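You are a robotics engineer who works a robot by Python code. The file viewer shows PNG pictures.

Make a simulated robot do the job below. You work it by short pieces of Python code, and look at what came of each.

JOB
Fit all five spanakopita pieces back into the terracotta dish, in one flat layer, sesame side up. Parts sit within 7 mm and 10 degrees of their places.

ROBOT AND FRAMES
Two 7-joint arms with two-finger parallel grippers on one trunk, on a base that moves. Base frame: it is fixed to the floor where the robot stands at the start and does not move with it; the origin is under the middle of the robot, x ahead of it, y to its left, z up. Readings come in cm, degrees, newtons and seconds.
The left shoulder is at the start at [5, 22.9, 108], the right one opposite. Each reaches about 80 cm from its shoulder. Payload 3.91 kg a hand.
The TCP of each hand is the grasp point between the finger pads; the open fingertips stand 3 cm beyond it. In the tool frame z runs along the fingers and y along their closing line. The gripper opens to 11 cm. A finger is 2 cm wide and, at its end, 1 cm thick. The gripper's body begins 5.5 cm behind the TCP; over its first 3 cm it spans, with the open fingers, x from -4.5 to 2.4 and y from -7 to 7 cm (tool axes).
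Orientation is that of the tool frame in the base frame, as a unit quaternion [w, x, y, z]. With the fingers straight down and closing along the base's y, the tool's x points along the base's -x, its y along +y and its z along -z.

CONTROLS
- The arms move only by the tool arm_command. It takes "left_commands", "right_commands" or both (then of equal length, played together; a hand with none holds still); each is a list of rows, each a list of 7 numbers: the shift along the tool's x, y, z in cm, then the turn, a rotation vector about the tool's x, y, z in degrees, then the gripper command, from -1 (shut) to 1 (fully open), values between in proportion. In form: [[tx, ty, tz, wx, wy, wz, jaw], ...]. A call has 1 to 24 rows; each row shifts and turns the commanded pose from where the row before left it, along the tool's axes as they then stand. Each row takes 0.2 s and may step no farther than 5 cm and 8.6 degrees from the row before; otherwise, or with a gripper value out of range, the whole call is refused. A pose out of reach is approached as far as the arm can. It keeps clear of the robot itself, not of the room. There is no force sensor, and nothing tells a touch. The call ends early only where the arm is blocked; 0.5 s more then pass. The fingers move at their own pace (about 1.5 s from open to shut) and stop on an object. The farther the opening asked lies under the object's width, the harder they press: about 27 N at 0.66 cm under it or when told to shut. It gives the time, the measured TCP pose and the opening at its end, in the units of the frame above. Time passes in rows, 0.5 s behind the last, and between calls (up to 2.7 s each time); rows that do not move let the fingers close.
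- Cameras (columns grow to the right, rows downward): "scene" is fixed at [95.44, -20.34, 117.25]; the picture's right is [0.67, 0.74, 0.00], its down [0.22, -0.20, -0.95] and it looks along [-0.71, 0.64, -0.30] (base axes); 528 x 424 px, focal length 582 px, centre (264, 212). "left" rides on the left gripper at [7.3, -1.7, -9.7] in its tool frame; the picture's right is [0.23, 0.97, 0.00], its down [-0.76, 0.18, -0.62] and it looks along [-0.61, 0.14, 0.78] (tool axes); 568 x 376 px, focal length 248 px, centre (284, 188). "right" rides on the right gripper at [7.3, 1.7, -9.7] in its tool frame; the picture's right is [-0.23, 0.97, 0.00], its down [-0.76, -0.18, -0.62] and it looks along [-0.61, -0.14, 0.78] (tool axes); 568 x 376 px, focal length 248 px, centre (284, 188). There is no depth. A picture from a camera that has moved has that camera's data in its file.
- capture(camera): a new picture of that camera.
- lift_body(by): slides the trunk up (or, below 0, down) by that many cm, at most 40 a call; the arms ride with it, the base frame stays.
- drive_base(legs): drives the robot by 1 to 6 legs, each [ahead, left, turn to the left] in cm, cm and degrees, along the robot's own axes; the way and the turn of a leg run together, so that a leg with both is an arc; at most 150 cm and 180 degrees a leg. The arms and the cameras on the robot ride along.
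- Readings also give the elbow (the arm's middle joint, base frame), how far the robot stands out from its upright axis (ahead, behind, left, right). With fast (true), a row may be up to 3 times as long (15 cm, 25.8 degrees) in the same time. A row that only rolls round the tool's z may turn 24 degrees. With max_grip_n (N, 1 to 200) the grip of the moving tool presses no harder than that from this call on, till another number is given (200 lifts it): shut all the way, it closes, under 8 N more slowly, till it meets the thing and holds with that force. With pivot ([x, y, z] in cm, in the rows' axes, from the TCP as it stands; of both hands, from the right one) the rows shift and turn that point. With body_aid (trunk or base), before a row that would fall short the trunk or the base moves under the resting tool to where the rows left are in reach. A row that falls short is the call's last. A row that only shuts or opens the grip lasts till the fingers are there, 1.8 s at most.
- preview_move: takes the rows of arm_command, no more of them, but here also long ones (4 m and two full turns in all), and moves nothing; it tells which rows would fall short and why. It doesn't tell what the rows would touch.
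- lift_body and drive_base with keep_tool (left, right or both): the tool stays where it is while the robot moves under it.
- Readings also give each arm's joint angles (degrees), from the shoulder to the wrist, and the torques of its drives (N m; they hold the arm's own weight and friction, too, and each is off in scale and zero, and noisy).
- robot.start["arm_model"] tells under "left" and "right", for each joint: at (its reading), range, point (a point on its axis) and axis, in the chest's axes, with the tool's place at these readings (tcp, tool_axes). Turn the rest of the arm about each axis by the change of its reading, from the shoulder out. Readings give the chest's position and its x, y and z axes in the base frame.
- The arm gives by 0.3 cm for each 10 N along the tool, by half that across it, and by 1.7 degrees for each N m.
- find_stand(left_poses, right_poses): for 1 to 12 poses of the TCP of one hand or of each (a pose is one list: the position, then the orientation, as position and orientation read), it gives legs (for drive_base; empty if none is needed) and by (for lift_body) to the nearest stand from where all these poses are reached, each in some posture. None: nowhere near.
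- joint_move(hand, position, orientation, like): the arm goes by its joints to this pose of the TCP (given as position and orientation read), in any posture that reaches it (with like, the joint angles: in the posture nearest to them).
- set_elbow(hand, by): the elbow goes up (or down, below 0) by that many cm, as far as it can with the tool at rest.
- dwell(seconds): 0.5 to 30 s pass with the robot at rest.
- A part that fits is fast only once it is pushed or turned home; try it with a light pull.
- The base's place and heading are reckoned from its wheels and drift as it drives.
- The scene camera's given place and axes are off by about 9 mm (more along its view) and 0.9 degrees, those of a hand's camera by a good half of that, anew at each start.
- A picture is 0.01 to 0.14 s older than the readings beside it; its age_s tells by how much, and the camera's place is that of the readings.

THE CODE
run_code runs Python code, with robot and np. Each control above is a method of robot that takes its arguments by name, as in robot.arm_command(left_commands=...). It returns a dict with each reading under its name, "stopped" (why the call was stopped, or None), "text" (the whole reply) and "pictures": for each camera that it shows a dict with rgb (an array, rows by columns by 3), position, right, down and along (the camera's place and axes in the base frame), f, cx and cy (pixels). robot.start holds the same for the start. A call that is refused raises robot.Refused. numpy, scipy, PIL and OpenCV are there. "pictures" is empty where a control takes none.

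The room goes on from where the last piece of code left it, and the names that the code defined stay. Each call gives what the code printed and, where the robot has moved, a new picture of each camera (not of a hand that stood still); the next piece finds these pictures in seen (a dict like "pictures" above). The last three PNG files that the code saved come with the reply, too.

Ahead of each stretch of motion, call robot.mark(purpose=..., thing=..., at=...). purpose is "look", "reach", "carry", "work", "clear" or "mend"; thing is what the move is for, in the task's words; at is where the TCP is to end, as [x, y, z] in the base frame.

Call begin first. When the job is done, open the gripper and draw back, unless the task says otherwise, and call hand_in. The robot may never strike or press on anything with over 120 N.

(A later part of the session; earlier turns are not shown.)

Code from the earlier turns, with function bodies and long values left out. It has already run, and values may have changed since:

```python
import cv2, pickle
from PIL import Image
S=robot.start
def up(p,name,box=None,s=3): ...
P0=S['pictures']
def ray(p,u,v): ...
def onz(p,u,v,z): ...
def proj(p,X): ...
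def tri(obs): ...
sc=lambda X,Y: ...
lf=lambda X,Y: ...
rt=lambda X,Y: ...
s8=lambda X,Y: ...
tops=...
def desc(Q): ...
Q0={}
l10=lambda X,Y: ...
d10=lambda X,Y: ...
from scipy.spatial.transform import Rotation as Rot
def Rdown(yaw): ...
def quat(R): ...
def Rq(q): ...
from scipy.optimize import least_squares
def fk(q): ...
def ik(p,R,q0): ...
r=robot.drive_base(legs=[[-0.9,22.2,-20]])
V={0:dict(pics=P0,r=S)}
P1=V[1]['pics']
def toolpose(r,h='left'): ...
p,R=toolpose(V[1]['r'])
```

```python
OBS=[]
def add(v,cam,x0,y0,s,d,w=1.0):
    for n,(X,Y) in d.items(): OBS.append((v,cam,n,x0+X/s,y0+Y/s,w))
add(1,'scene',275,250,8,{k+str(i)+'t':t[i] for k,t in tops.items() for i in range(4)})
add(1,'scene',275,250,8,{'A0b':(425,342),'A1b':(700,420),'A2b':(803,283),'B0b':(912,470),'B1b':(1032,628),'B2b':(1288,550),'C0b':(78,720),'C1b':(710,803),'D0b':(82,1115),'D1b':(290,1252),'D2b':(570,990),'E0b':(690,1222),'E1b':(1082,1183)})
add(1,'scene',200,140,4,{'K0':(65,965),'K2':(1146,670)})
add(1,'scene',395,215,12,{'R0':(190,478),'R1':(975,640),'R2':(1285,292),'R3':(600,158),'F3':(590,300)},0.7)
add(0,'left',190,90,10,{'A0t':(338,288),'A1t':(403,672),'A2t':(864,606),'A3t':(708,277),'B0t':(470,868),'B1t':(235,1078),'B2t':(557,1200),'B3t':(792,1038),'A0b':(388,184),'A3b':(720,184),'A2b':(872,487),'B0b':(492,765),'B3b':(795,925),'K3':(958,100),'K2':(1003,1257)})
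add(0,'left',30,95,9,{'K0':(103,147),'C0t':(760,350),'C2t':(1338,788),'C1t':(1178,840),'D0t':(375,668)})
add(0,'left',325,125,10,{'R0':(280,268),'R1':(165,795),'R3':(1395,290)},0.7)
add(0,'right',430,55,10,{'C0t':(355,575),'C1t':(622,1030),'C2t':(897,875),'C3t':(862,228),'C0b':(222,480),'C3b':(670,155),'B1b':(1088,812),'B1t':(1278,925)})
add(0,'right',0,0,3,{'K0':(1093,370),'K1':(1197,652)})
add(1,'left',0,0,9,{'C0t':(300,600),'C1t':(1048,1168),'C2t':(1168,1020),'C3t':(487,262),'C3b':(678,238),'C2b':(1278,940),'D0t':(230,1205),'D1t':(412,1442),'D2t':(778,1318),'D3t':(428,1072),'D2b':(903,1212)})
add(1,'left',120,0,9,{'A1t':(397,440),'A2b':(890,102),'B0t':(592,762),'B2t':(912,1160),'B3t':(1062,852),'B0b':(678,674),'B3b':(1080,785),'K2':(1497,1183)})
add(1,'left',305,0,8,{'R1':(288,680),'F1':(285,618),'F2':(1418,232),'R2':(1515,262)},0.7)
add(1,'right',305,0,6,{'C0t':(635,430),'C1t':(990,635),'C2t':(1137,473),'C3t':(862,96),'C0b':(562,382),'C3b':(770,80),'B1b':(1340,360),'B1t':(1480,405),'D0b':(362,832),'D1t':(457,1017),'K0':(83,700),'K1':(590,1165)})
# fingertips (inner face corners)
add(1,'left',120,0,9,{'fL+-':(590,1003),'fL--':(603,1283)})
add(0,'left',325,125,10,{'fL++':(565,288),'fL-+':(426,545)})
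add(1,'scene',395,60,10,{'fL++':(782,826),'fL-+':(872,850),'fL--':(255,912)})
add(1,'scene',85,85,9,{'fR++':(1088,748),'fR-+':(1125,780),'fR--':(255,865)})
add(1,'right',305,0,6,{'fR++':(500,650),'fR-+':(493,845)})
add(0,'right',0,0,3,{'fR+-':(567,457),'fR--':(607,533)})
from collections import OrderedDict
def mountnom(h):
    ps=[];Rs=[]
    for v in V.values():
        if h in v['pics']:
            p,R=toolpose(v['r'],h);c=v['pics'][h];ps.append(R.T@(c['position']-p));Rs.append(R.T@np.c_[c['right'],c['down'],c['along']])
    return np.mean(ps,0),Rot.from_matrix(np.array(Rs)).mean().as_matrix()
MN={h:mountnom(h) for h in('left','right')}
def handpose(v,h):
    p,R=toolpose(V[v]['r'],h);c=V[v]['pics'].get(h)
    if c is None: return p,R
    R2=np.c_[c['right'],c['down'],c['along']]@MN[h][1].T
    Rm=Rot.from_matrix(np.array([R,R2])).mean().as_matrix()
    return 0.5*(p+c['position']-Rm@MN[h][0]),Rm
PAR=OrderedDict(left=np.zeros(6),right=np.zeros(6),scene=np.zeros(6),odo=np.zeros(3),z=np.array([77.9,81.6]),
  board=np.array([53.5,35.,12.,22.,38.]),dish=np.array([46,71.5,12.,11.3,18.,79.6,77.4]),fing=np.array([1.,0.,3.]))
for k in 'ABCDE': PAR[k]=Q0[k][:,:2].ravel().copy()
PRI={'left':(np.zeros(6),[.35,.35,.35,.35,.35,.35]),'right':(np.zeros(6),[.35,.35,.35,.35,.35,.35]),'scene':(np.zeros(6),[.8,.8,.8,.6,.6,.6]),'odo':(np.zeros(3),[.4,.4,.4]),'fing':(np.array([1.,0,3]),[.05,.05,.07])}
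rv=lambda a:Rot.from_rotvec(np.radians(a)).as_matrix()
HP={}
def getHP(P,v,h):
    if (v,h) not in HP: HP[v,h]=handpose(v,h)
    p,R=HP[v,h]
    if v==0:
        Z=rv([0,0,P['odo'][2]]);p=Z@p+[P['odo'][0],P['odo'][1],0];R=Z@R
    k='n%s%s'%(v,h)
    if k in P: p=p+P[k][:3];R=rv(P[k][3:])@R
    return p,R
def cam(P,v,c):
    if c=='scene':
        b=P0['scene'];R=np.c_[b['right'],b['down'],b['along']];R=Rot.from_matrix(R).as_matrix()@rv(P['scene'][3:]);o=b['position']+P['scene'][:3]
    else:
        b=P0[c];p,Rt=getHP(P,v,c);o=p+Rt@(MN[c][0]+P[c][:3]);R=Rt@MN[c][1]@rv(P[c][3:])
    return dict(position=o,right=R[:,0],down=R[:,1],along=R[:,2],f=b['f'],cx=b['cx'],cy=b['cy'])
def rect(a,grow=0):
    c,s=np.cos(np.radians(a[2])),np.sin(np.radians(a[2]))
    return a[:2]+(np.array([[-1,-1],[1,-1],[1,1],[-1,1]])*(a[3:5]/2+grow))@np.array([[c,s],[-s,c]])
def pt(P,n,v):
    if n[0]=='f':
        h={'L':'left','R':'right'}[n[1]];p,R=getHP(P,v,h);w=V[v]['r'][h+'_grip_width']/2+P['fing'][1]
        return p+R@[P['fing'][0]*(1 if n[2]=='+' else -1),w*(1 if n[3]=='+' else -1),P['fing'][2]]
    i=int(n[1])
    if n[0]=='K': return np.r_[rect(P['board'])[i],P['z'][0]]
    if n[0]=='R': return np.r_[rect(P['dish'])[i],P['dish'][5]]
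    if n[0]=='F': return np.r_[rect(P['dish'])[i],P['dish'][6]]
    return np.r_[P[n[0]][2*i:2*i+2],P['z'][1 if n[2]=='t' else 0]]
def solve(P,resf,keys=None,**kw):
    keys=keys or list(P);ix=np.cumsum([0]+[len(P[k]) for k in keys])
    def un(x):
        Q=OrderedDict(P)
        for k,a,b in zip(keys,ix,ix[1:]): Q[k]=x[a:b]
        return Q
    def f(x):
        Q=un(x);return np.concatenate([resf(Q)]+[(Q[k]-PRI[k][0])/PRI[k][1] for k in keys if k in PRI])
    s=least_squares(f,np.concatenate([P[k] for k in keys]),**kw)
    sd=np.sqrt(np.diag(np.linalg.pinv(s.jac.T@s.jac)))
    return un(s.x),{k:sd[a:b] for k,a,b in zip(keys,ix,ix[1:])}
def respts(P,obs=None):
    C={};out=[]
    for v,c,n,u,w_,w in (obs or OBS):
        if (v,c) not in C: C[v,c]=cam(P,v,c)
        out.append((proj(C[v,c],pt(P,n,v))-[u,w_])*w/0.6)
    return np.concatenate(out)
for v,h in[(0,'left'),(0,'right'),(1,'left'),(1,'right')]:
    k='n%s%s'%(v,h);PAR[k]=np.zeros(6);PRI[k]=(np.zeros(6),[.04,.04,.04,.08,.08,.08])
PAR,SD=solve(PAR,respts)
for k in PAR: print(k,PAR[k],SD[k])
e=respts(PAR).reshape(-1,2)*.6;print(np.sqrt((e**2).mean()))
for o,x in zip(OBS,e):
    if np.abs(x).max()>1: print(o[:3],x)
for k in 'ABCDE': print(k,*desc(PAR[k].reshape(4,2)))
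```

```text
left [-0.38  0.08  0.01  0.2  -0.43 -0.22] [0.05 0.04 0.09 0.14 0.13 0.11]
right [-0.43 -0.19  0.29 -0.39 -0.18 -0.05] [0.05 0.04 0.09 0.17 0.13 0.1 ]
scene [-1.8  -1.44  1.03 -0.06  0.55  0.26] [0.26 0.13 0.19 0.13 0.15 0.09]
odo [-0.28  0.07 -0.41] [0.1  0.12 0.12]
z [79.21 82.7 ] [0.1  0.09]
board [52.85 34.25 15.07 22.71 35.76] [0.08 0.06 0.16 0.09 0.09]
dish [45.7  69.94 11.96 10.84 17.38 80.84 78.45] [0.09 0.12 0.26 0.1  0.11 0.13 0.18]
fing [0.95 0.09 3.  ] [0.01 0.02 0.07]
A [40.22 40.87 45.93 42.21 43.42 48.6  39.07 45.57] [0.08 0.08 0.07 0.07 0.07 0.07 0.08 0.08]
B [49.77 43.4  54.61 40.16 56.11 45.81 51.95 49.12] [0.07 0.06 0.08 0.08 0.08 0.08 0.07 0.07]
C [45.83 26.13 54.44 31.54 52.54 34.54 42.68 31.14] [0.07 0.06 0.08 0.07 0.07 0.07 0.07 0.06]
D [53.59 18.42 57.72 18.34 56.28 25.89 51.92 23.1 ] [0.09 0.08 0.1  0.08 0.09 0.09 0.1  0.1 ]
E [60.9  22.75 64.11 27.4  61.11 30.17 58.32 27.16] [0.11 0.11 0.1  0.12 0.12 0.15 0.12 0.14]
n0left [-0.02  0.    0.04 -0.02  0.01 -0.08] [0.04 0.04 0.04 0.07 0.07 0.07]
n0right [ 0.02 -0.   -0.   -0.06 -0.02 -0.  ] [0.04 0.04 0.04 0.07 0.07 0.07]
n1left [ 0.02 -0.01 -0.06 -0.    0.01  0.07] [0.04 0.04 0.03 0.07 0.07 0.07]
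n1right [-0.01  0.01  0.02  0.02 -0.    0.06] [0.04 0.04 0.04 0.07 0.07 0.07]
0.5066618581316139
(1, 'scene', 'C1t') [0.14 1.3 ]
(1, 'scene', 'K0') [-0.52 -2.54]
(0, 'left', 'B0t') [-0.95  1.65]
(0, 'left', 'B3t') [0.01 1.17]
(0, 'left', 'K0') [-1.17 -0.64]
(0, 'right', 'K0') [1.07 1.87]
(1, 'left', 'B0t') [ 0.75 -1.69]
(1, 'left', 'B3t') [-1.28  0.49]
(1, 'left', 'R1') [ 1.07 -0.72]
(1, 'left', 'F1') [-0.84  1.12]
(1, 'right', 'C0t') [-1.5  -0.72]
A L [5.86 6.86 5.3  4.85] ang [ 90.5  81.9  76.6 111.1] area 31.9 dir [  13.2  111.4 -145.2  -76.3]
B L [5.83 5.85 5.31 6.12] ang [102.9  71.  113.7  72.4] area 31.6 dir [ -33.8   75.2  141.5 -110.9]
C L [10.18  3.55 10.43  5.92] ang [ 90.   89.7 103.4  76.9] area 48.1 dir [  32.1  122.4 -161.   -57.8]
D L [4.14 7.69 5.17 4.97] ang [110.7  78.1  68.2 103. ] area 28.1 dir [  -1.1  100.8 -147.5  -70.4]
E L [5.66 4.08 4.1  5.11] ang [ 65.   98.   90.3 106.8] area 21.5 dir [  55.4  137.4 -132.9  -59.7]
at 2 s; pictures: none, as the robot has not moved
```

```python
from scipy.interpolate import PchipInterpolator
def yawof(R): return np.degrees(np.arctan2(-R[1,0],-R[0,0]))
p_,R_=handpose(1,'left')
CMD=dict(p=p_.copy(),R=R_.copy(),yaw=yawof(R_),w=11.0)
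jaw=lambda w: float(np.clip(w/5.5-1,-1,1))
def plan(wps,vmax=3.5,wmax=8.0,nmin=2,ease=True):
    """wps: list of (x,y,z,yaw,width); smooth path from the commanded pose"""
    A=np.array([list(CMD['p'])+[CMD['yaw'],CMD['w']]]+[list(w) for w in wps],float)
    seg=np.maximum(np.linalg.norm(np.diff(A[:,:3],axis=0),axis=1)/vmax,np.abs(np.diff(A[:,3]))/wmax)+1e-3
    t=np.r_[0,np.cumsum(seg)];F=PchipInterpolator(t,A)
    D=F(np.linspace(0,t[-1],600))
    c=np.r_[0,np.cumsum(np.maximum(np.linalg.norm(np.diff(D[:,:3],axis=0),axis=1)/vmax,np.abs(np.diff(D[:,3]))/wmax)+1e-9)]
    n=max(nmin,int(np.ceil(c[-1]+(1 if ease else 0))))
    st=np.ones(n)
    if ease and n>2: st[0]=st[-1]=0.5
    s=np.cumsum(st)/st.sum()*c[-1]
    return np.array([[np.interp(x,c,D[:,j]) for j in range(5)] for x in s])
def torows(T):
    p,R=CMD['p'].copy(),CMD['R'].copy();rows=[]
    for q in T:
        Rn=Rdown(q[3])
        rows.append([float(x) for x in np.r_[R.T@(q[:3]-p),np.degrees(Rot.from_matrix(R.T@Rn).as_rotvec()),jaw(q[4])]])
        p,R=q[:3].copy(),Rn
    return rows
def run(T,**kw):
    T=np.array(T,float)
    r=robot.arm_command(left_commands=torows(T),**kw)
    q=T[-1];CMD.update(p=q[:3].copy(),R=Rdown(q[3]),yaw=q[3],w=q[4])
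    v=max(V)+1;pics=dict(r['pictures'])
    if 'left' not in pics or True:
        c=robot.capture(camera='left');pics['left']=c['pictures']['left']
    V[v]=dict(pics=pics,r=r,cmd=q.copy())
    p,R=toolpose(r)
    print('view',v,'rows',len(T),'stopped',r['stopped'],'pos',p,'err',p-q[:3],'rot err',np.degrees(Rot.from_matrix(R@Rdown(q[3]).T).as_rotvec()),'w',r['left_grip_width'])
    print('  joints',r['left_joint angles'],'elbow',r['left_elbow'],'chest',r['chest position'],'tq',r['left_joint torques'])
    return r
def centroid(Q):
    x,y=Q[:,0],Q[:,1];cr=x*np.roll(y,-1)-np.roll(x,-1)*y
    return np.array([((x+np.roll(x,-1))*cr).sum(),((y+np.roll(y,-1))*cr).sum()])/(3*cr.sum())
cross=lambda a,b:a[0]*b[1]-a[1]*b[0]
def grasp(Q,i,yaw0,shift=0.5):
    """grip on edges i and i+2; returns centre, yaw, width at contact"""
    Q=Q.reshape(4,2);e=np.roll(Q,-1,0)-Q;e=e/np.linalg.norm(e,axis=1)[:,None]
    j=(i+2)%4;d=e[i]-e[j];d/=np.linalg.norm(d)
    yaw=np.degrees(np.arctan2(d[1],d[0]));yaw+=180*np.round((yaw0-yaw)/180)
    n=np.array([-d[1],d[0]]);c=centroid(Q)
    def span(c):
        return np.array([cross(Q[k]-c,e[k])/cross(n,e[k]) for k in (i,j)])
    wide=1 if np.ptp(span(c+d))>np.ptp(span(c-d)) else -1
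    c=c-wide*d*shift;c=c+n*span(c).mean()
    return c,yaw,np.ptp(span(c+wide*d*0.95)),[ (c+n*t-Q[k])@e[k] for k,t in zip((i,j),span(c))]
gA=grasp(PAR['A'],1,-72);print(gA)
T=plan([(45.5,49.5,98.5,-47,9.3),(*gA[0],90.5,gA[1],7.8)])
print(T);print(robot.preview_move(left_commands=torows(T))['text'])
```

```text
(array([42.04, 44.75]), np.float64(-72.44341673714614), np.float64(5.5212475406074795), [np.float64(3.598850281403081), np.float64(1.6890072734078856)])
[[ 49.09  54.69 103.84 -24.13  10.75]
 [ 47.87  52.9  102.28 -31.57  10.27]
 [ 46.7   51.21 100.54 -39.     9.8 ]
 [ 45.58  49.62  98.65 -46.43   9.33]
 [ 44.51  48.12  96.58 -53.86   8.88]
 [ 43.49  46.7   94.29 -61.3    8.44]
 [ 42.51  45.37  91.81 -68.73   8.01]
 [ 42.04  44.75  90.5  -72.44   7.8 ]]
every row is in reach
at 2 s; pictures: scene
```

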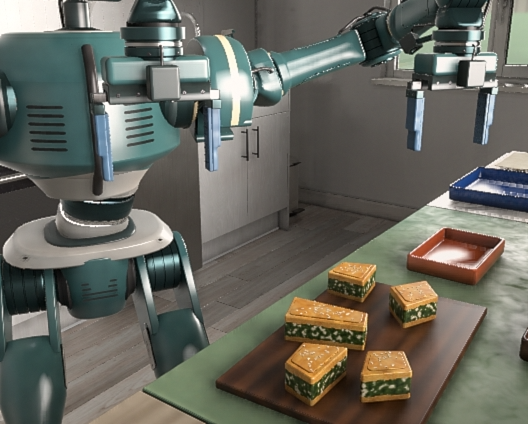

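```python
robot.mark(purpose="reach",thing="spanakopita piece (large corner piece)",at=[float(gA[0][0]),float(gA[0][1]),84.9])
r=run(T[:4]); r=run(T[4:])
up(V[2]['pics']['left'],'a.png',(0,0,568,260),3)
up(V[3]['pics']['left'],'b.png',(0,0,568,260),3)
```

```text
view 2 rows 4 stopped None pos [45.49 49.53 98.54] err [-0.09 -0.09 -0.11] rot err [-0.06  0.15 -0.09] w 9.34
  joints [28.8, 103.7, -16.3, 123.0, 107.3, -94.4, 2.3] elbow [24.46, 70.83, 114.73] chest [2.64, 22.13, 107.87] tq [3.53, 8.35, 5.97, -1.34, 0.03, -0.02, 0.08]
view 3 rows 4 stopped None pos [41.92 44.66 90.43] err [-0.12 -0.09 -0.07] rot err [-0.09  0.07  0.1 ] w 7.79
  joints [23.8, 96.1, -22.7, 135.4, 94.9, -86.7, -9.1] elbow [26.8, 70.6, 110.94] chest [2.64, 22.13, 107.86] tq [3.61, 7.95, 5.64, -0.54, 0.04, -0.01, 0.0]
at 5 s; pictures: scene, left, a.png, b.png
```

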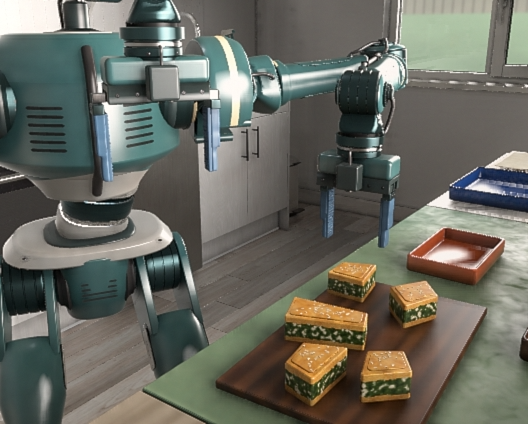

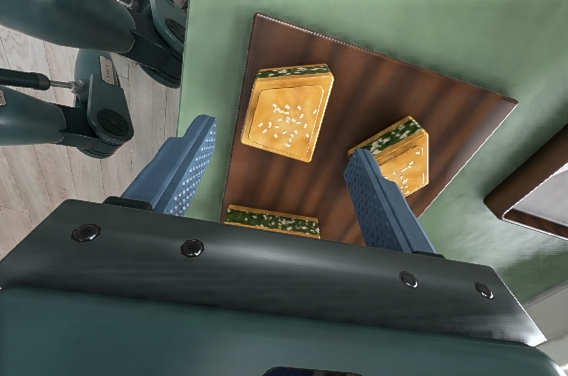

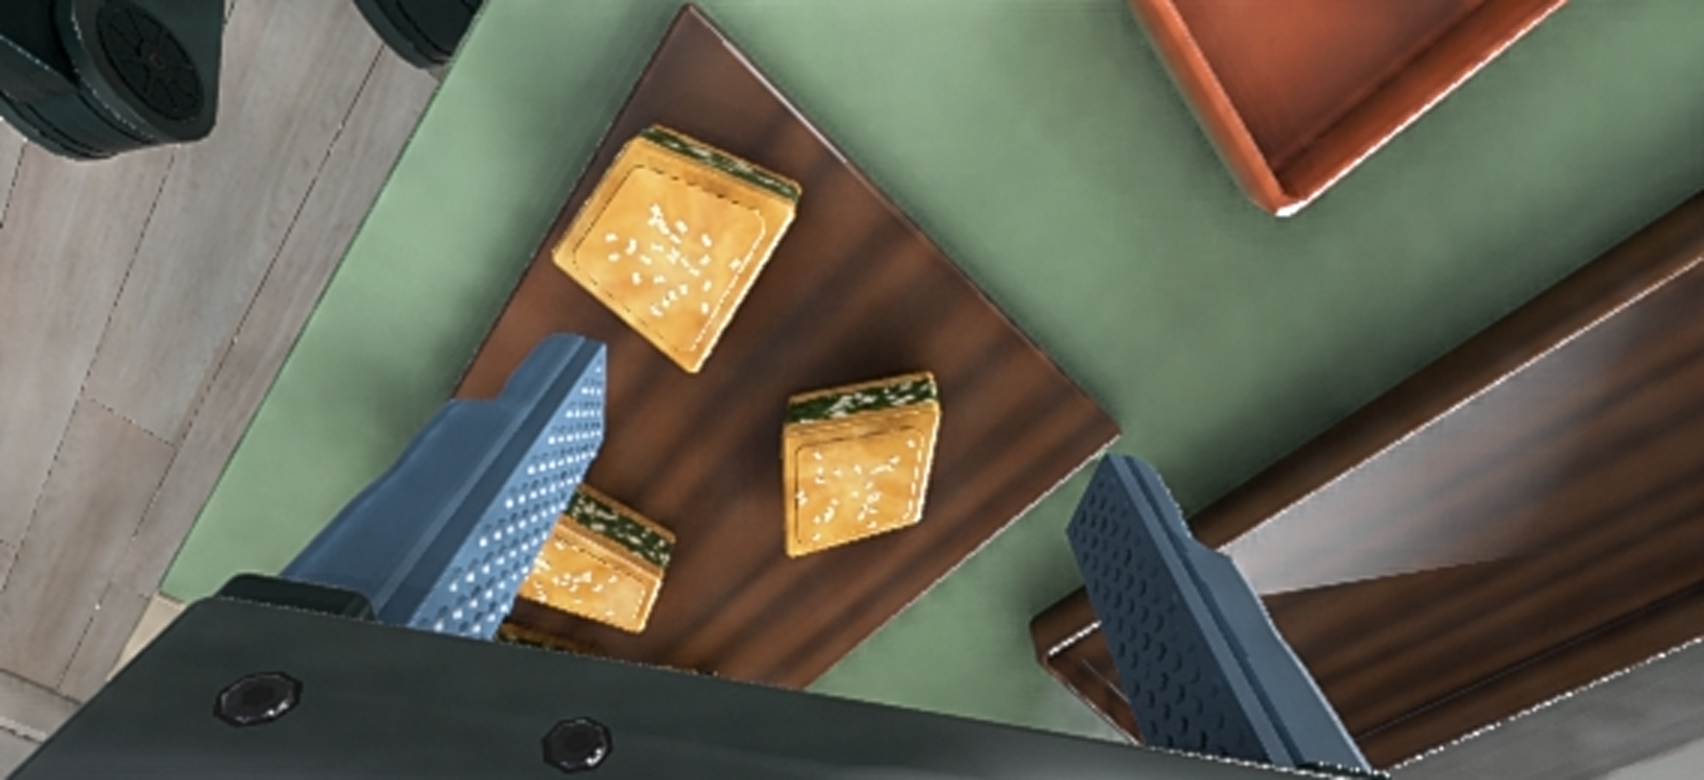

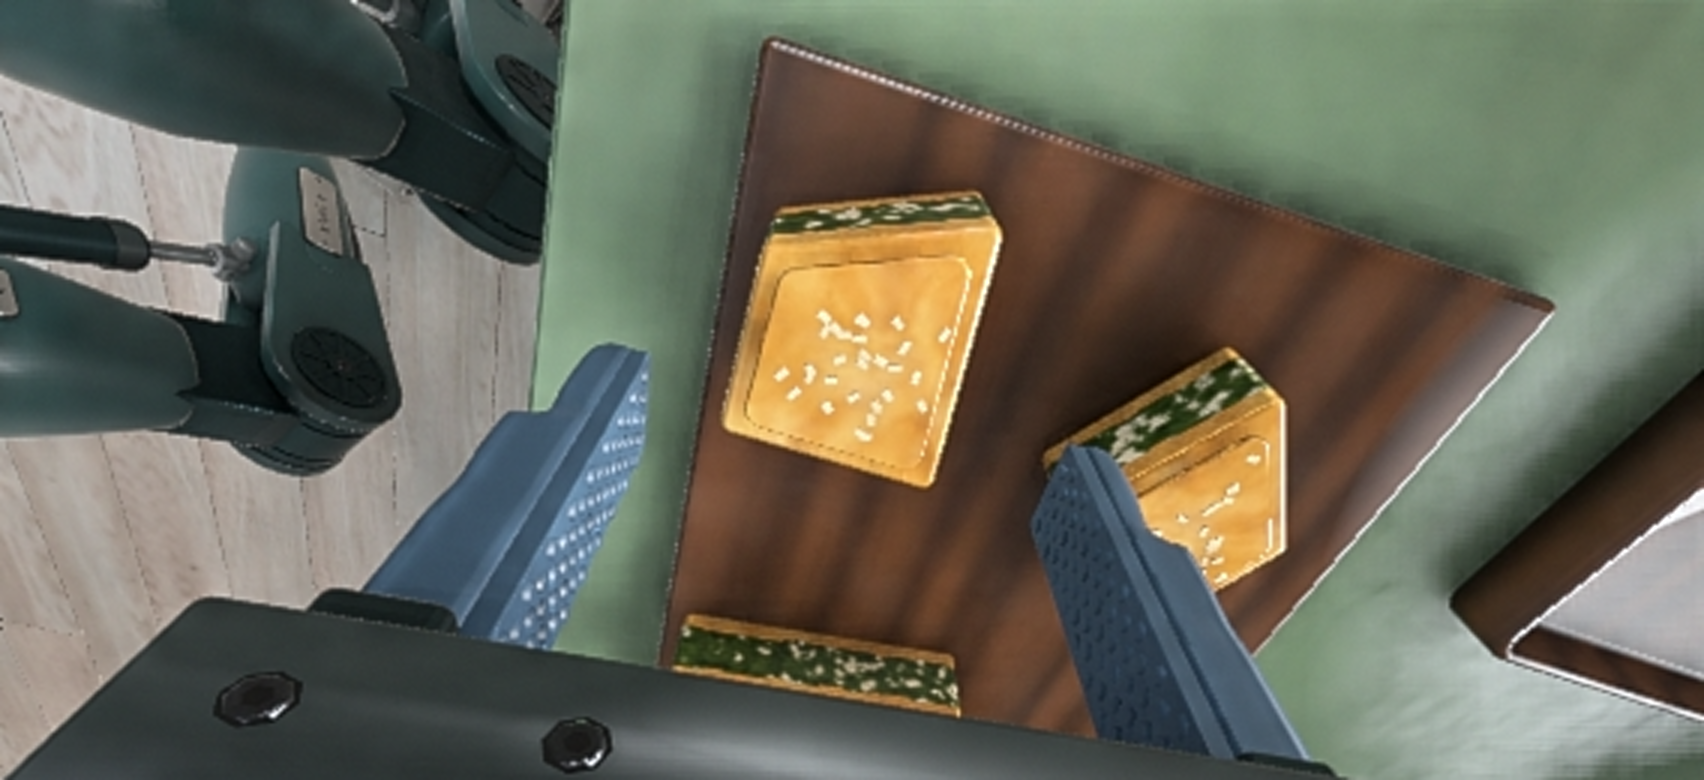

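```python
from scipy.ndimage import map_coordinates, gaussian_filter
from scipy.spatial import ConvexHull
STATE={}   # (view,piece)-> key of state ; default board
def state(v,k):
    s='board'
    for (v0,st) in STATE.get(k,[]):
        if v>=v0: s=st
    return s
CEN={k:centroid(PAR[k].reshape(4,2)) for k in 'ABCDE'}
def verts(P,k,v):
    if k=='K':
        Q=rect(P['board']);return np.r_[np.c_[Q,[P['z'][0]]*4],np.c_[Q,[P['zt'][0]]*4]]
    Q=P[k].reshape(4,2);h=P['z'][1]-P['z'][0];s=state(v,k)
    if s=='board': return np.r_[np.c_[Q,[P['z'][1]]*4],np.c_[Q,[P['z'][0]]*4]]
    L=np.r_[np.c_[Q-CEN[k],[0]*4],np.c_[Q-CEN[k],[-h]*4]]
    a=P[s]
    if s[0]=='h':   # in the hand: a = x,y,z (tool, flipped frame), tilt x,y, yaw
        p,R=getHP(P,v,'left');Rf=R@np.diag([-1.,1,-1])
        return p+(a[:3]+L@(rv([a[3],a[4],0])@rv([0,0,a[5]])).T)@Rf.T
    return L@rv([0,0,a[2]]).T+[a[0],a[1],P['dish'][6]+h]
def gripmask(P,v,c):
    m=np.zeros(V[v]['pics'][c]['rgb'].shape[:2],np.uint8);C=cam(P,v,c)
    h='left' if c=='scene' else c
    p,R=getHP(P,v,h);w=V[v]['r'][h+'_grip_width']/2
    for sg in(-1,1):
        for (t,z0,z1) in((1.15,-5.5,3.05),(1.65,-5.5,0.4)):
            B=np.array([[x,sg*y,z] for x in(-1.05,1.05) for y in(w,w+t) for z in(z0,z1)])
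            cv2.fillConvexPoly(m,cv2.convexHull(np.round(proj(C,p+B@R.T)-.5).astype(np.int32)),1)
    if c=='left': cv2.fillPoly(m,[np.array([(0,240),(15,205),(45,183),(95,190),(300,231),(490,260),(568,350),(568,376),(0,376)])],1)
    if c=='right': cv2.fillPoly(m,[np.array([(0,350),(75,258),(268,231),(473,195),(530,190),(568,215),(568,376),(0,376)])],1)
    return cv2.dilate(m,np.ones((5,5),np.uint8))
def findline(img,a,b,mask,rad=2.5,sign=0,trim=0.12,minlen=7):
    """img: 2D float; normal n = right-hand of a->b"""
    L=np.linalg.norm(b-a)
    if L<minlen: return None
    d=(b-a)/L;n=np.array([d[1],-d[0]]);tr=max(2.0,trim*L)
    ts=np.arange(tr,L-tr,0.7);ss=np.arange(-rad-.5,rad+.51,0.1)
    X=a+ts[:,None]*d;H,W=img.shape[:2]
    ok=(X[:,0]>4)&(X[:,0]<W-4)&(X[:,1]>4)&(X[:,1]<H-4);X=X[ok];ts=ts[ok]
    if len(ts)<5: return None
    ok=mask[X[:,1].astype(int),X[:,0].astype(int)]==0;X=X[ok];ts=ts[ok]
    if len(ts)<6: return None
    G=X[:,None,:]+ss[None,:,None]*n-0.5
    I=map_coordinates(img,[G[...,1],G[...,0]],order=3,mode='nearest')
    g=I[:,10:]-I[:,:-10];s2=ss[5:-5]
    g=np.abs(g) if sign==0 else g*sign
    k=g.argmax(1);off=s2[k];st=g.max(1);ok=(k>0)&(k<len(s2)-1)&(st>max(4,0.3*np.median(st)))
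    if ok.sum()<6: return None
    t,o=ts[ok],off[ok];w=np.ones(len(t));co=np.array([0,np.median(o)])
    for _ in range(8):
        e=o-np.polyval(co,t);w=1/(1+(e/0.35)**2);co=np.polyfit(t,o,1,w=np.sqrt(w))
    inl=np.abs(o-np.polyval(co,t))<0.6
    if inl.sum()<max(6,0.55*len(ts)): return None
    t=t[inl];tt=t.mean()+t.std()*np.array([-1,1.])
    return a+tt[:,None]*d+np.polyval(co,tt)[:,None]*n, inl.sum()*0.7
def lum(v,c):
    im=V[v]['pics'][c]['rgb'].astype(float)
    return gaussian_filter(im@[.45,.45,.1],0.5)
def sil(P,v,c,k,rad=2.5,others='ABCDE'):
    C=cam(P,v,c);X=verts(P,k,v)
    if ((X-C['position'])@C['along']).min()<2: return []
    U=proj(C,X);m=gripmask(P,v,c);dist=lambda Y:np.linalg.norm(Y.mean(0)-C['position'])
    for o in others:
        if o==k: continue
        Y=verts(P,o,v)
        if ((Y-C['position'])@C['along']).min()<2: continue
        m2=np.zeros_like(m);cv2.fillConvexPoly(m2,cv2.convexHull(np.round(proj(C,Y)-.5).astype(np.int32)),1);m|=cv2.dilate(m2,np.ones((5,5),np.uint8))
    h=ConvexHull(U).vertices;out=[];img=lum(v,c)
    if k=='K':
        im=V[v]['pics'][c]['rgb'].astype(float);img=gaussian_filter(im[...,1],0.5)
    for i,j in zip(h,np.roll(h,-1)):
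        if k=='K' and (i>3 or j>3): continue
        if abs(i-j)==4: continue
        f=findline(img,U[i],U[j],m,rad,sign=(-1 if k!='K' else 0))
        if f: out.append((v,c,k,i,j,f[0],f[1]))
    return out
def resedge(P,E):
    C={};W={};out=[]
    for v,c,k,i,j,pts,n in E:
        if (v,c) not in C: C[v,c]=cam(P,v,c)
        if (v,c,k) not in W: W[v,c,k]=verts(P,k,v) if k in 'ABCDEK' else dishverts(P,k)
        X=W[v,c,k];cc=C[v,c];nn=np.cross(X[i]-cc['position'],X[j]-cc['position'])
        l=np.array([nn@cc['right'],nn@cc['down'],nn@cc['along']*cc['f']]);l/=np.hypot(l[0],l[1])
        e=(pts-[cc['cx'],cc['cy']])@l[:2]+l[2]
        if k in 'ABCDE' and 'bias' in P: e=e+P['bias'][0]
        out.append(e/(np.sqrt(0.25**2+1.0/n)*(1 if k in 'ABCDE' else 1.8)))
    return np.concatenate(out)
def overlay(P,v,c,name,box=None,s=4,E=(),ks='ABCDE',extra=()):
    im=V[v]['pics'][c]['rgb'];box=box or (0,0,im.shape[1],im.shape[0])
    im=cv2.resize(np.ascontiguousarray(im[box[1]:box[3],box[0]:box[2]]),None,fx=s,fy=s,interpolation=cv2.INTER_CUBIC);C=cam(P,v,c)
    tp=lambda u:tuple(int(x) for x in np.round(((u-box[:2])*s-.5)*16))
    def seg(a,b,col):
        if min((a-C['position'])@C['along'],(b-C['position'])@C['along'])>1.5: cv2.line(im,tp(proj(C,a)),tp(proj(C,b)),col,1,cv2.LINE_AA,4)
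    for k in ks:
        X=verts(P,k,v)
        for i in range(4):
            j=(i+1)%4;seg(X[i],X[j],(0,0,255))
            nn=np.cross(X[j]-X[i],X[i]-X[i+4])
            if nn@(C['position']-X[i])>0:
                seg(X[i+4],X[j+4],(0,255,255));seg(X[i],X[i+4],(0,255,255));seg(X[j],X[j+4],(0,255,255))
    for X,col in extra:
        for i in range(len(X)): seg(X[i],X[(i+1)%len(X)],col)
    for e in E:
        if e[:2]==(v,c):
            for u in e[5]: cv2.circle(im,tp(u),40,(255,0,255),-1,cv2.LINE_AA,4)
    Image.fromarray(im).save(name)
def addview(v):
    k='n%sleft'%v;PAR[k]=np.zeros(6);PRI[k]=(np.zeros(6),[.035,.035,.035,.07,.07,.07])
addview(2);addview(3)
PAR['zt']=np.array([78.0]);PRI['zt']=(np.array([78.0]),[1.]);PAR['bias']=np.zeros(1);PRI['bias']=(np.zeros(1),[.25])
add(2,'left',0,0,3,{'fL+-':(605,344),'fL--':(604,432),'fL++':(1108,454),'fL-+':(1066,534)})
add(3,'left',0,0,3,{'fL+-':(648,352),'fL++':(1070,445),'fL-+':(1031,526)})
VIEWS=[(0,'left'),(0,'right'),(1,'left'),(1,'right'),(1,'scene'),(2,'left'),(3,'left')]
OBS2=[o[:5]+(o[5]*(1 if o[2][0]=='f' else 0.3),) for o in OBS]
for it in range(2):
    EDG=[e for v,c in VIEWS for k in 'ABCDEK' for e in sil(PAR,v,c,k,rad=2.5 if it==0 else 1.8)]
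    PAR,SD=solve(PAR,lambda P:np.r_[respts(P,OBS2),resedge(P,EDG)],loss='soft_l1',f_scale=1.5)
    print(len(EDG),np.sqrt((resedge(PAR,EDG)**2).mean()))
for k in PAR: print(k,PAR[k],SD[k])
for k in 'ABCDE': print(k,*desc(PAR[k].reshape(4,2)))
overlay(PAR,3,'left','a.png',(200,0,530,250),5,EDG,'ABCDEK')
overlay(PAR,1,'scene','b.png',(275,250,450,415),8,EDG)
overlay(PAR,1,'left','c.png',(0,0,300,200),5,EDG,'ABCDEK')
```

```text
88 0.5942784582123403
92 0.5885543945391479
left [-0.46  0.09  0.02  0.44 -0.33 -0.34] [0.04 0.03 0.09 0.12 0.1  0.09]
right [-0.51 -0.2   0.27 -0.06 -0.18  0.01] [0.05 0.04 0.09 0.16 0.12 0.1 ]
scene [-2.05 -1.42  1.16 -0.18  0.59  0.26] [0.27 0.14 0.19 0.12 0.17 0.09]
odo [-0.33  0.02 -0.36] [0.1  0.12 0.13]
z [79.22 82.65] [0.1  0.09]
board [52.6  34.19 15.32 22.49 35.45] [0.07 0.08 0.17 0.06 0.16]
dish [45.52 69.98 11.96 10.86 17.41 80.7  78.31] [0.15 0.21 0.77 0.29 0.31 0.27 0.5 ]
fing [0.95 0.09 3.  ] [0.01 0.02 0.07]
A [39.98 40.88 45.8  42.18 43.3  48.7  38.9  45.54] [0.05 0.05 0.05 0.04 0.05 0.05 0.05 0.05]
B [49.54 43.46 54.46 40.05 55.88 45.85 51.86 49.14] [0.06 0.05 0.07 0.07 0.06 0.05 0.06 0.05]
C [45.61 26.1  54.31 31.54 52.42 34.57 42.47 31.14] [0.06 0.06 0.07 0.06 0.07 0.05 0.06 0.05]
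D [53.32 18.46 57.6  18.38 56.17 25.96 51.72 23.07] [0.1  0.08 0.09 0.08 0.09 0.13 0.09 0.11]
E [60.67 22.73 63.91 27.4  60.95 30.19 58.1  27.2 ] [0.1  0.12 0.11 0.11 0.11 0.11 0.11 0.13]
n0left [-0.01  0.01  0.   -0.03 -0.   -0.01] [0.04 0.04 0.04 0.07 0.07 0.07]
n0right [ 0.01 -0.01 -0.   -0.02 -0.   -0.05] [0.04 0.04 0.04 0.07 0.07 0.08]
n1left [-0.07 -0.02 -0.07 -0.03  0.08 -0.04] [0.05 0.03 0.05 0.07 0.09 0.07]
n1right [-0.03 -0.    0.03 -0.    0.01  0.1 ] [0.04 0.04 0.04 0.07 0.07 0.1 ]
n2left [ 0.03  0.01  0.01  0.01 -0.05  0.  ] [0.03 0.03 0.03 0.06 0.07 0.06]
n3left [ 0.06  0.01 -0.    0.02 -0.02  0.05] [0.04 0.03 0.03 0.07 0.07 0.07]
zt [78.] [1.]
bias [0.15] [0.12]
A L [5.97 6.98 5.42 4.78] ang [ 90.4  81.6  75.3 112.8] area 32.5 dir [  12.6  111.  -144.3  -77. ]
B L [5.98 5.97 5.2  6.14] ang [102.5  69.1 115.5  72.9] area 31.9 dir [ -34.7   76.2  140.8 -112.1]
C L [10.26  3.58 10.53  5.94] ang [ 89.9  90.  102.9  77.1] area 48.8 dir [  32.   122.  -160.9  -58. ]
D L [4.28 7.71 5.3  4.88] ang [110.1  78.3  67.6 104. ] area 28.7 dir [  -1.   100.7 -146.9  -70.9]
E L [5.69 4.07 4.13 5.17] ang [ 64.6  98.4  90.5 106.4] area 21.7 dir [  55.3  136.8 -133.7  -60.1]
at 5 s; pictures: a.png, b.png, c.png
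```

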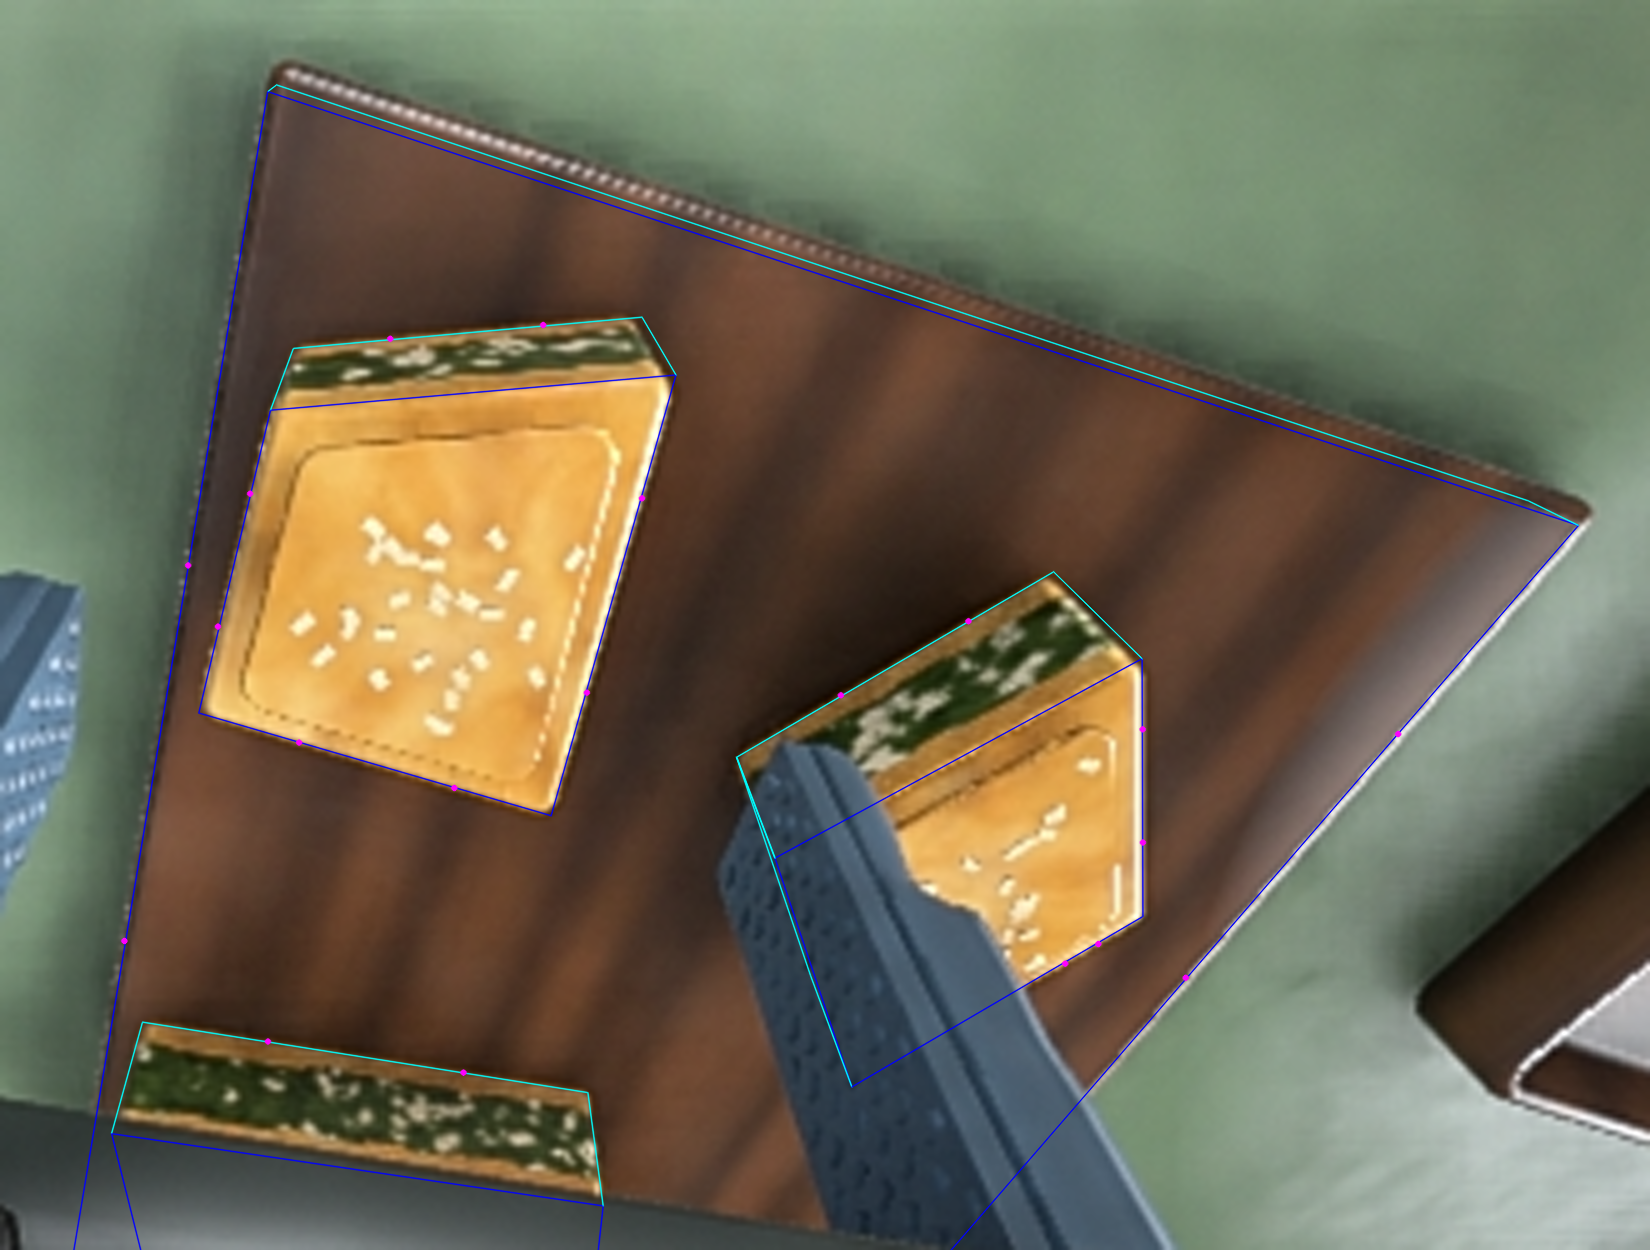

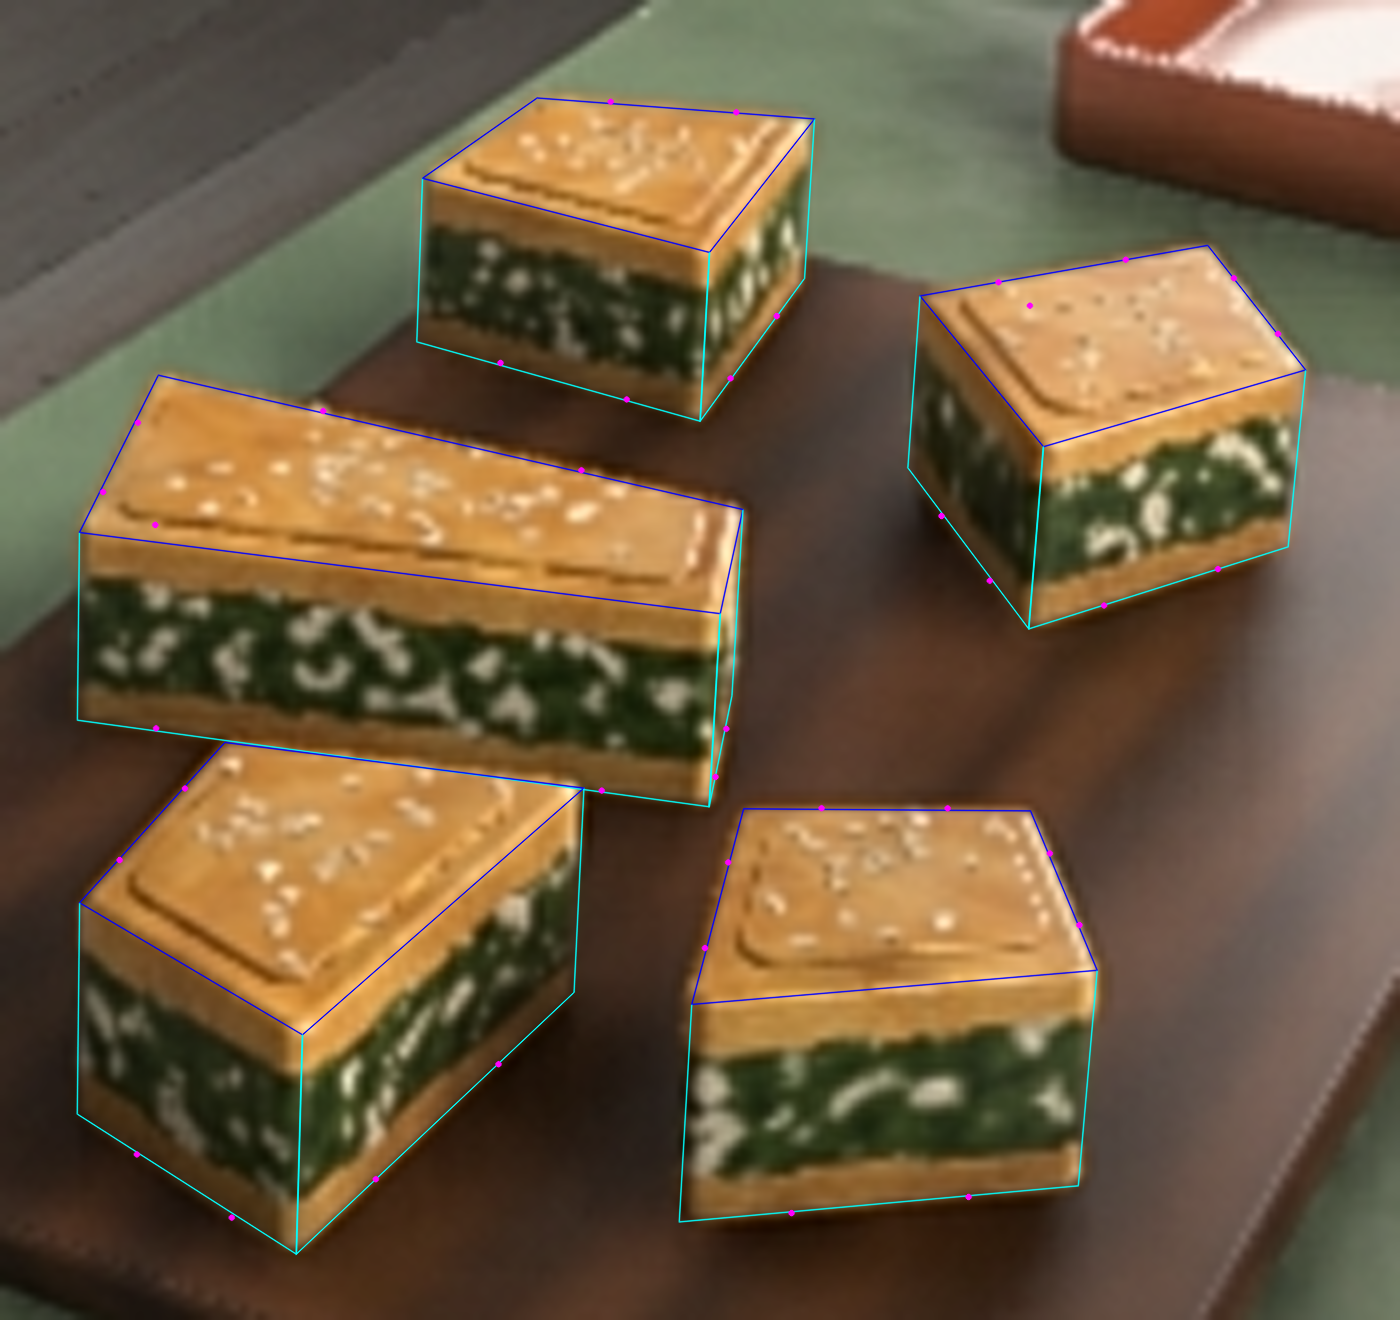

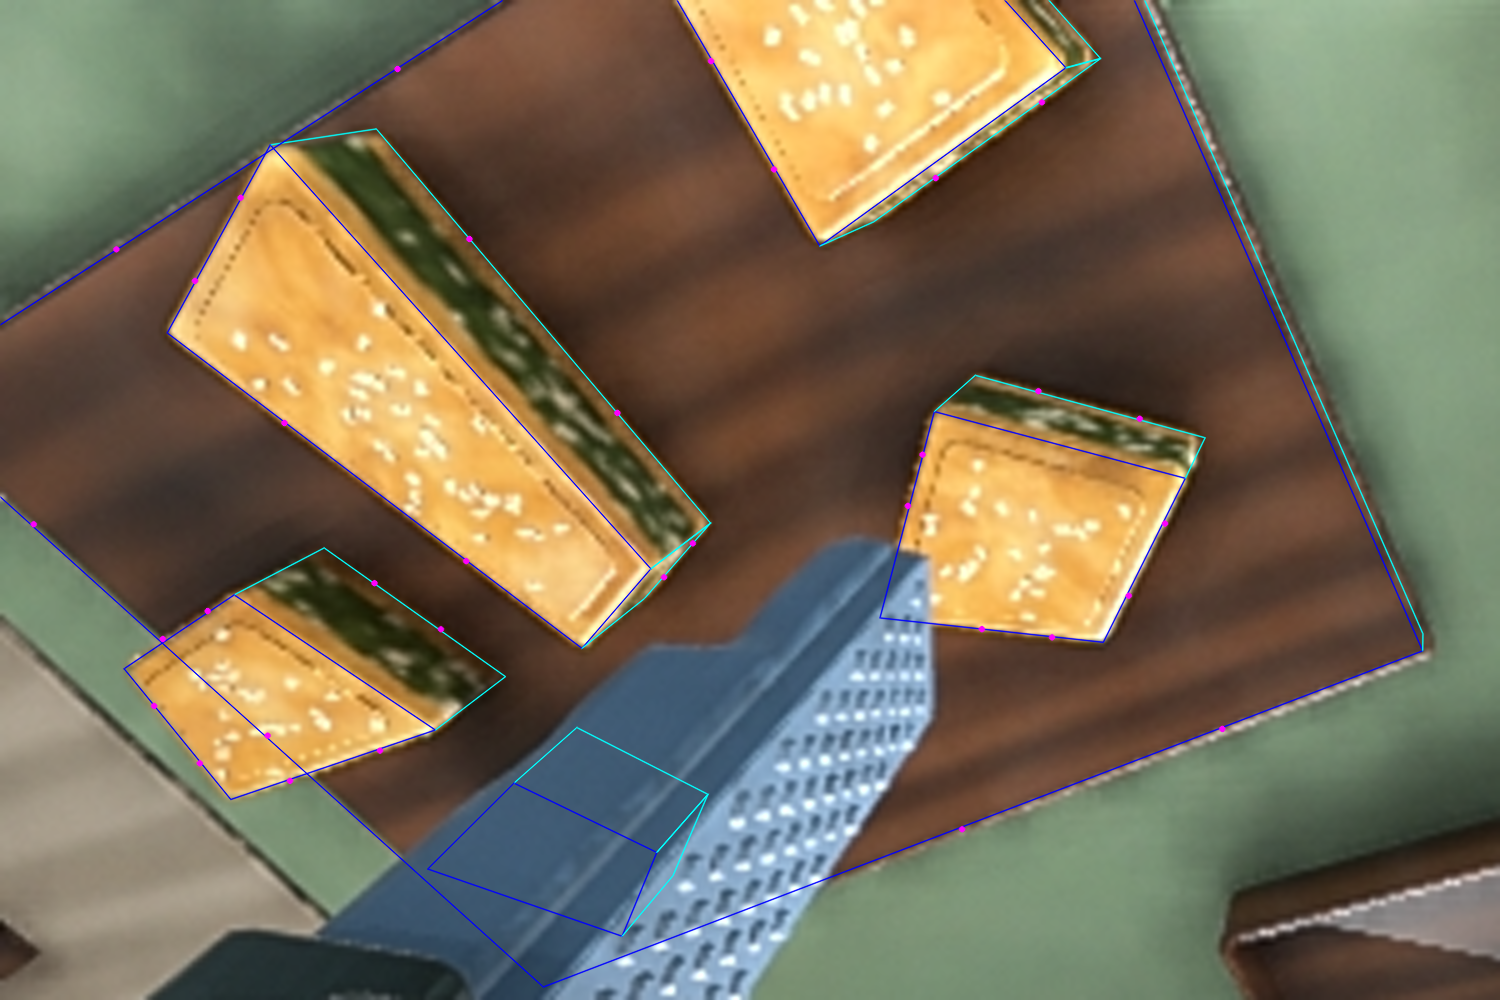

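```python
OBS2=[o[:5]+(o[5]*(1 if o[2][0] in 'fRF' else 0.3),) for o in OBS if o[2][0]!='K']
EDG=[e for e in EDG if e[2]!='K']
KEYS=[k for k in PAR if k not in('board','zt')]
PAR,SD=solve(PAR,lambda P:np.r_[respts(P,OBS2),resedge(P,EDG)],keys=KEYS,loss='soft_l1',f_scale=1.5)
for k in ['left','z','dish','fing','A']: print(k,PAR[k],SD[k])
def dex(P): 
    Q=rect(P['dish']);return [(np.c_[Q,[P['dish'][5]]*4],(0,0,255)),(np.c_[Q,[P['dish'][6]]*4],(0,255,255))]
overlay(PAR,2,'left','a.png',(365,0,535,85),9,ks='',extra=dex(PAR))
overlay(PAR,1,'scene','b.png',(395,215,520,295),12,ks='',extra=dex(PAR))
overlay(PAR,1,'left','c.png',(305,0,515,100),8,ks='',extra=dex(PAR))
```

```text
left [-0.43  0.05 -0.    0.39 -0.24 -0.3 ] [0.04 0.04 0.09 0.12 0.11 0.09]
z [79.28 82.64] [0.1  0.09]
dish [45.52 70.05 11.99 10.88 17.44 80.72 78.31] [0.08 0.1  0.3  0.11 0.12 0.14 0.21]
fing [0.96 0.11 3.  ] [0.01 0.02 0.07]
A [39.98 40.9  45.8  42.2  43.3  48.71 38.91 45.55] [0.05 0.05 0.05 0.04 0.05 0.05 0.05 0.05]
at 5 s; pictures: a.png, b.png, c.png
```

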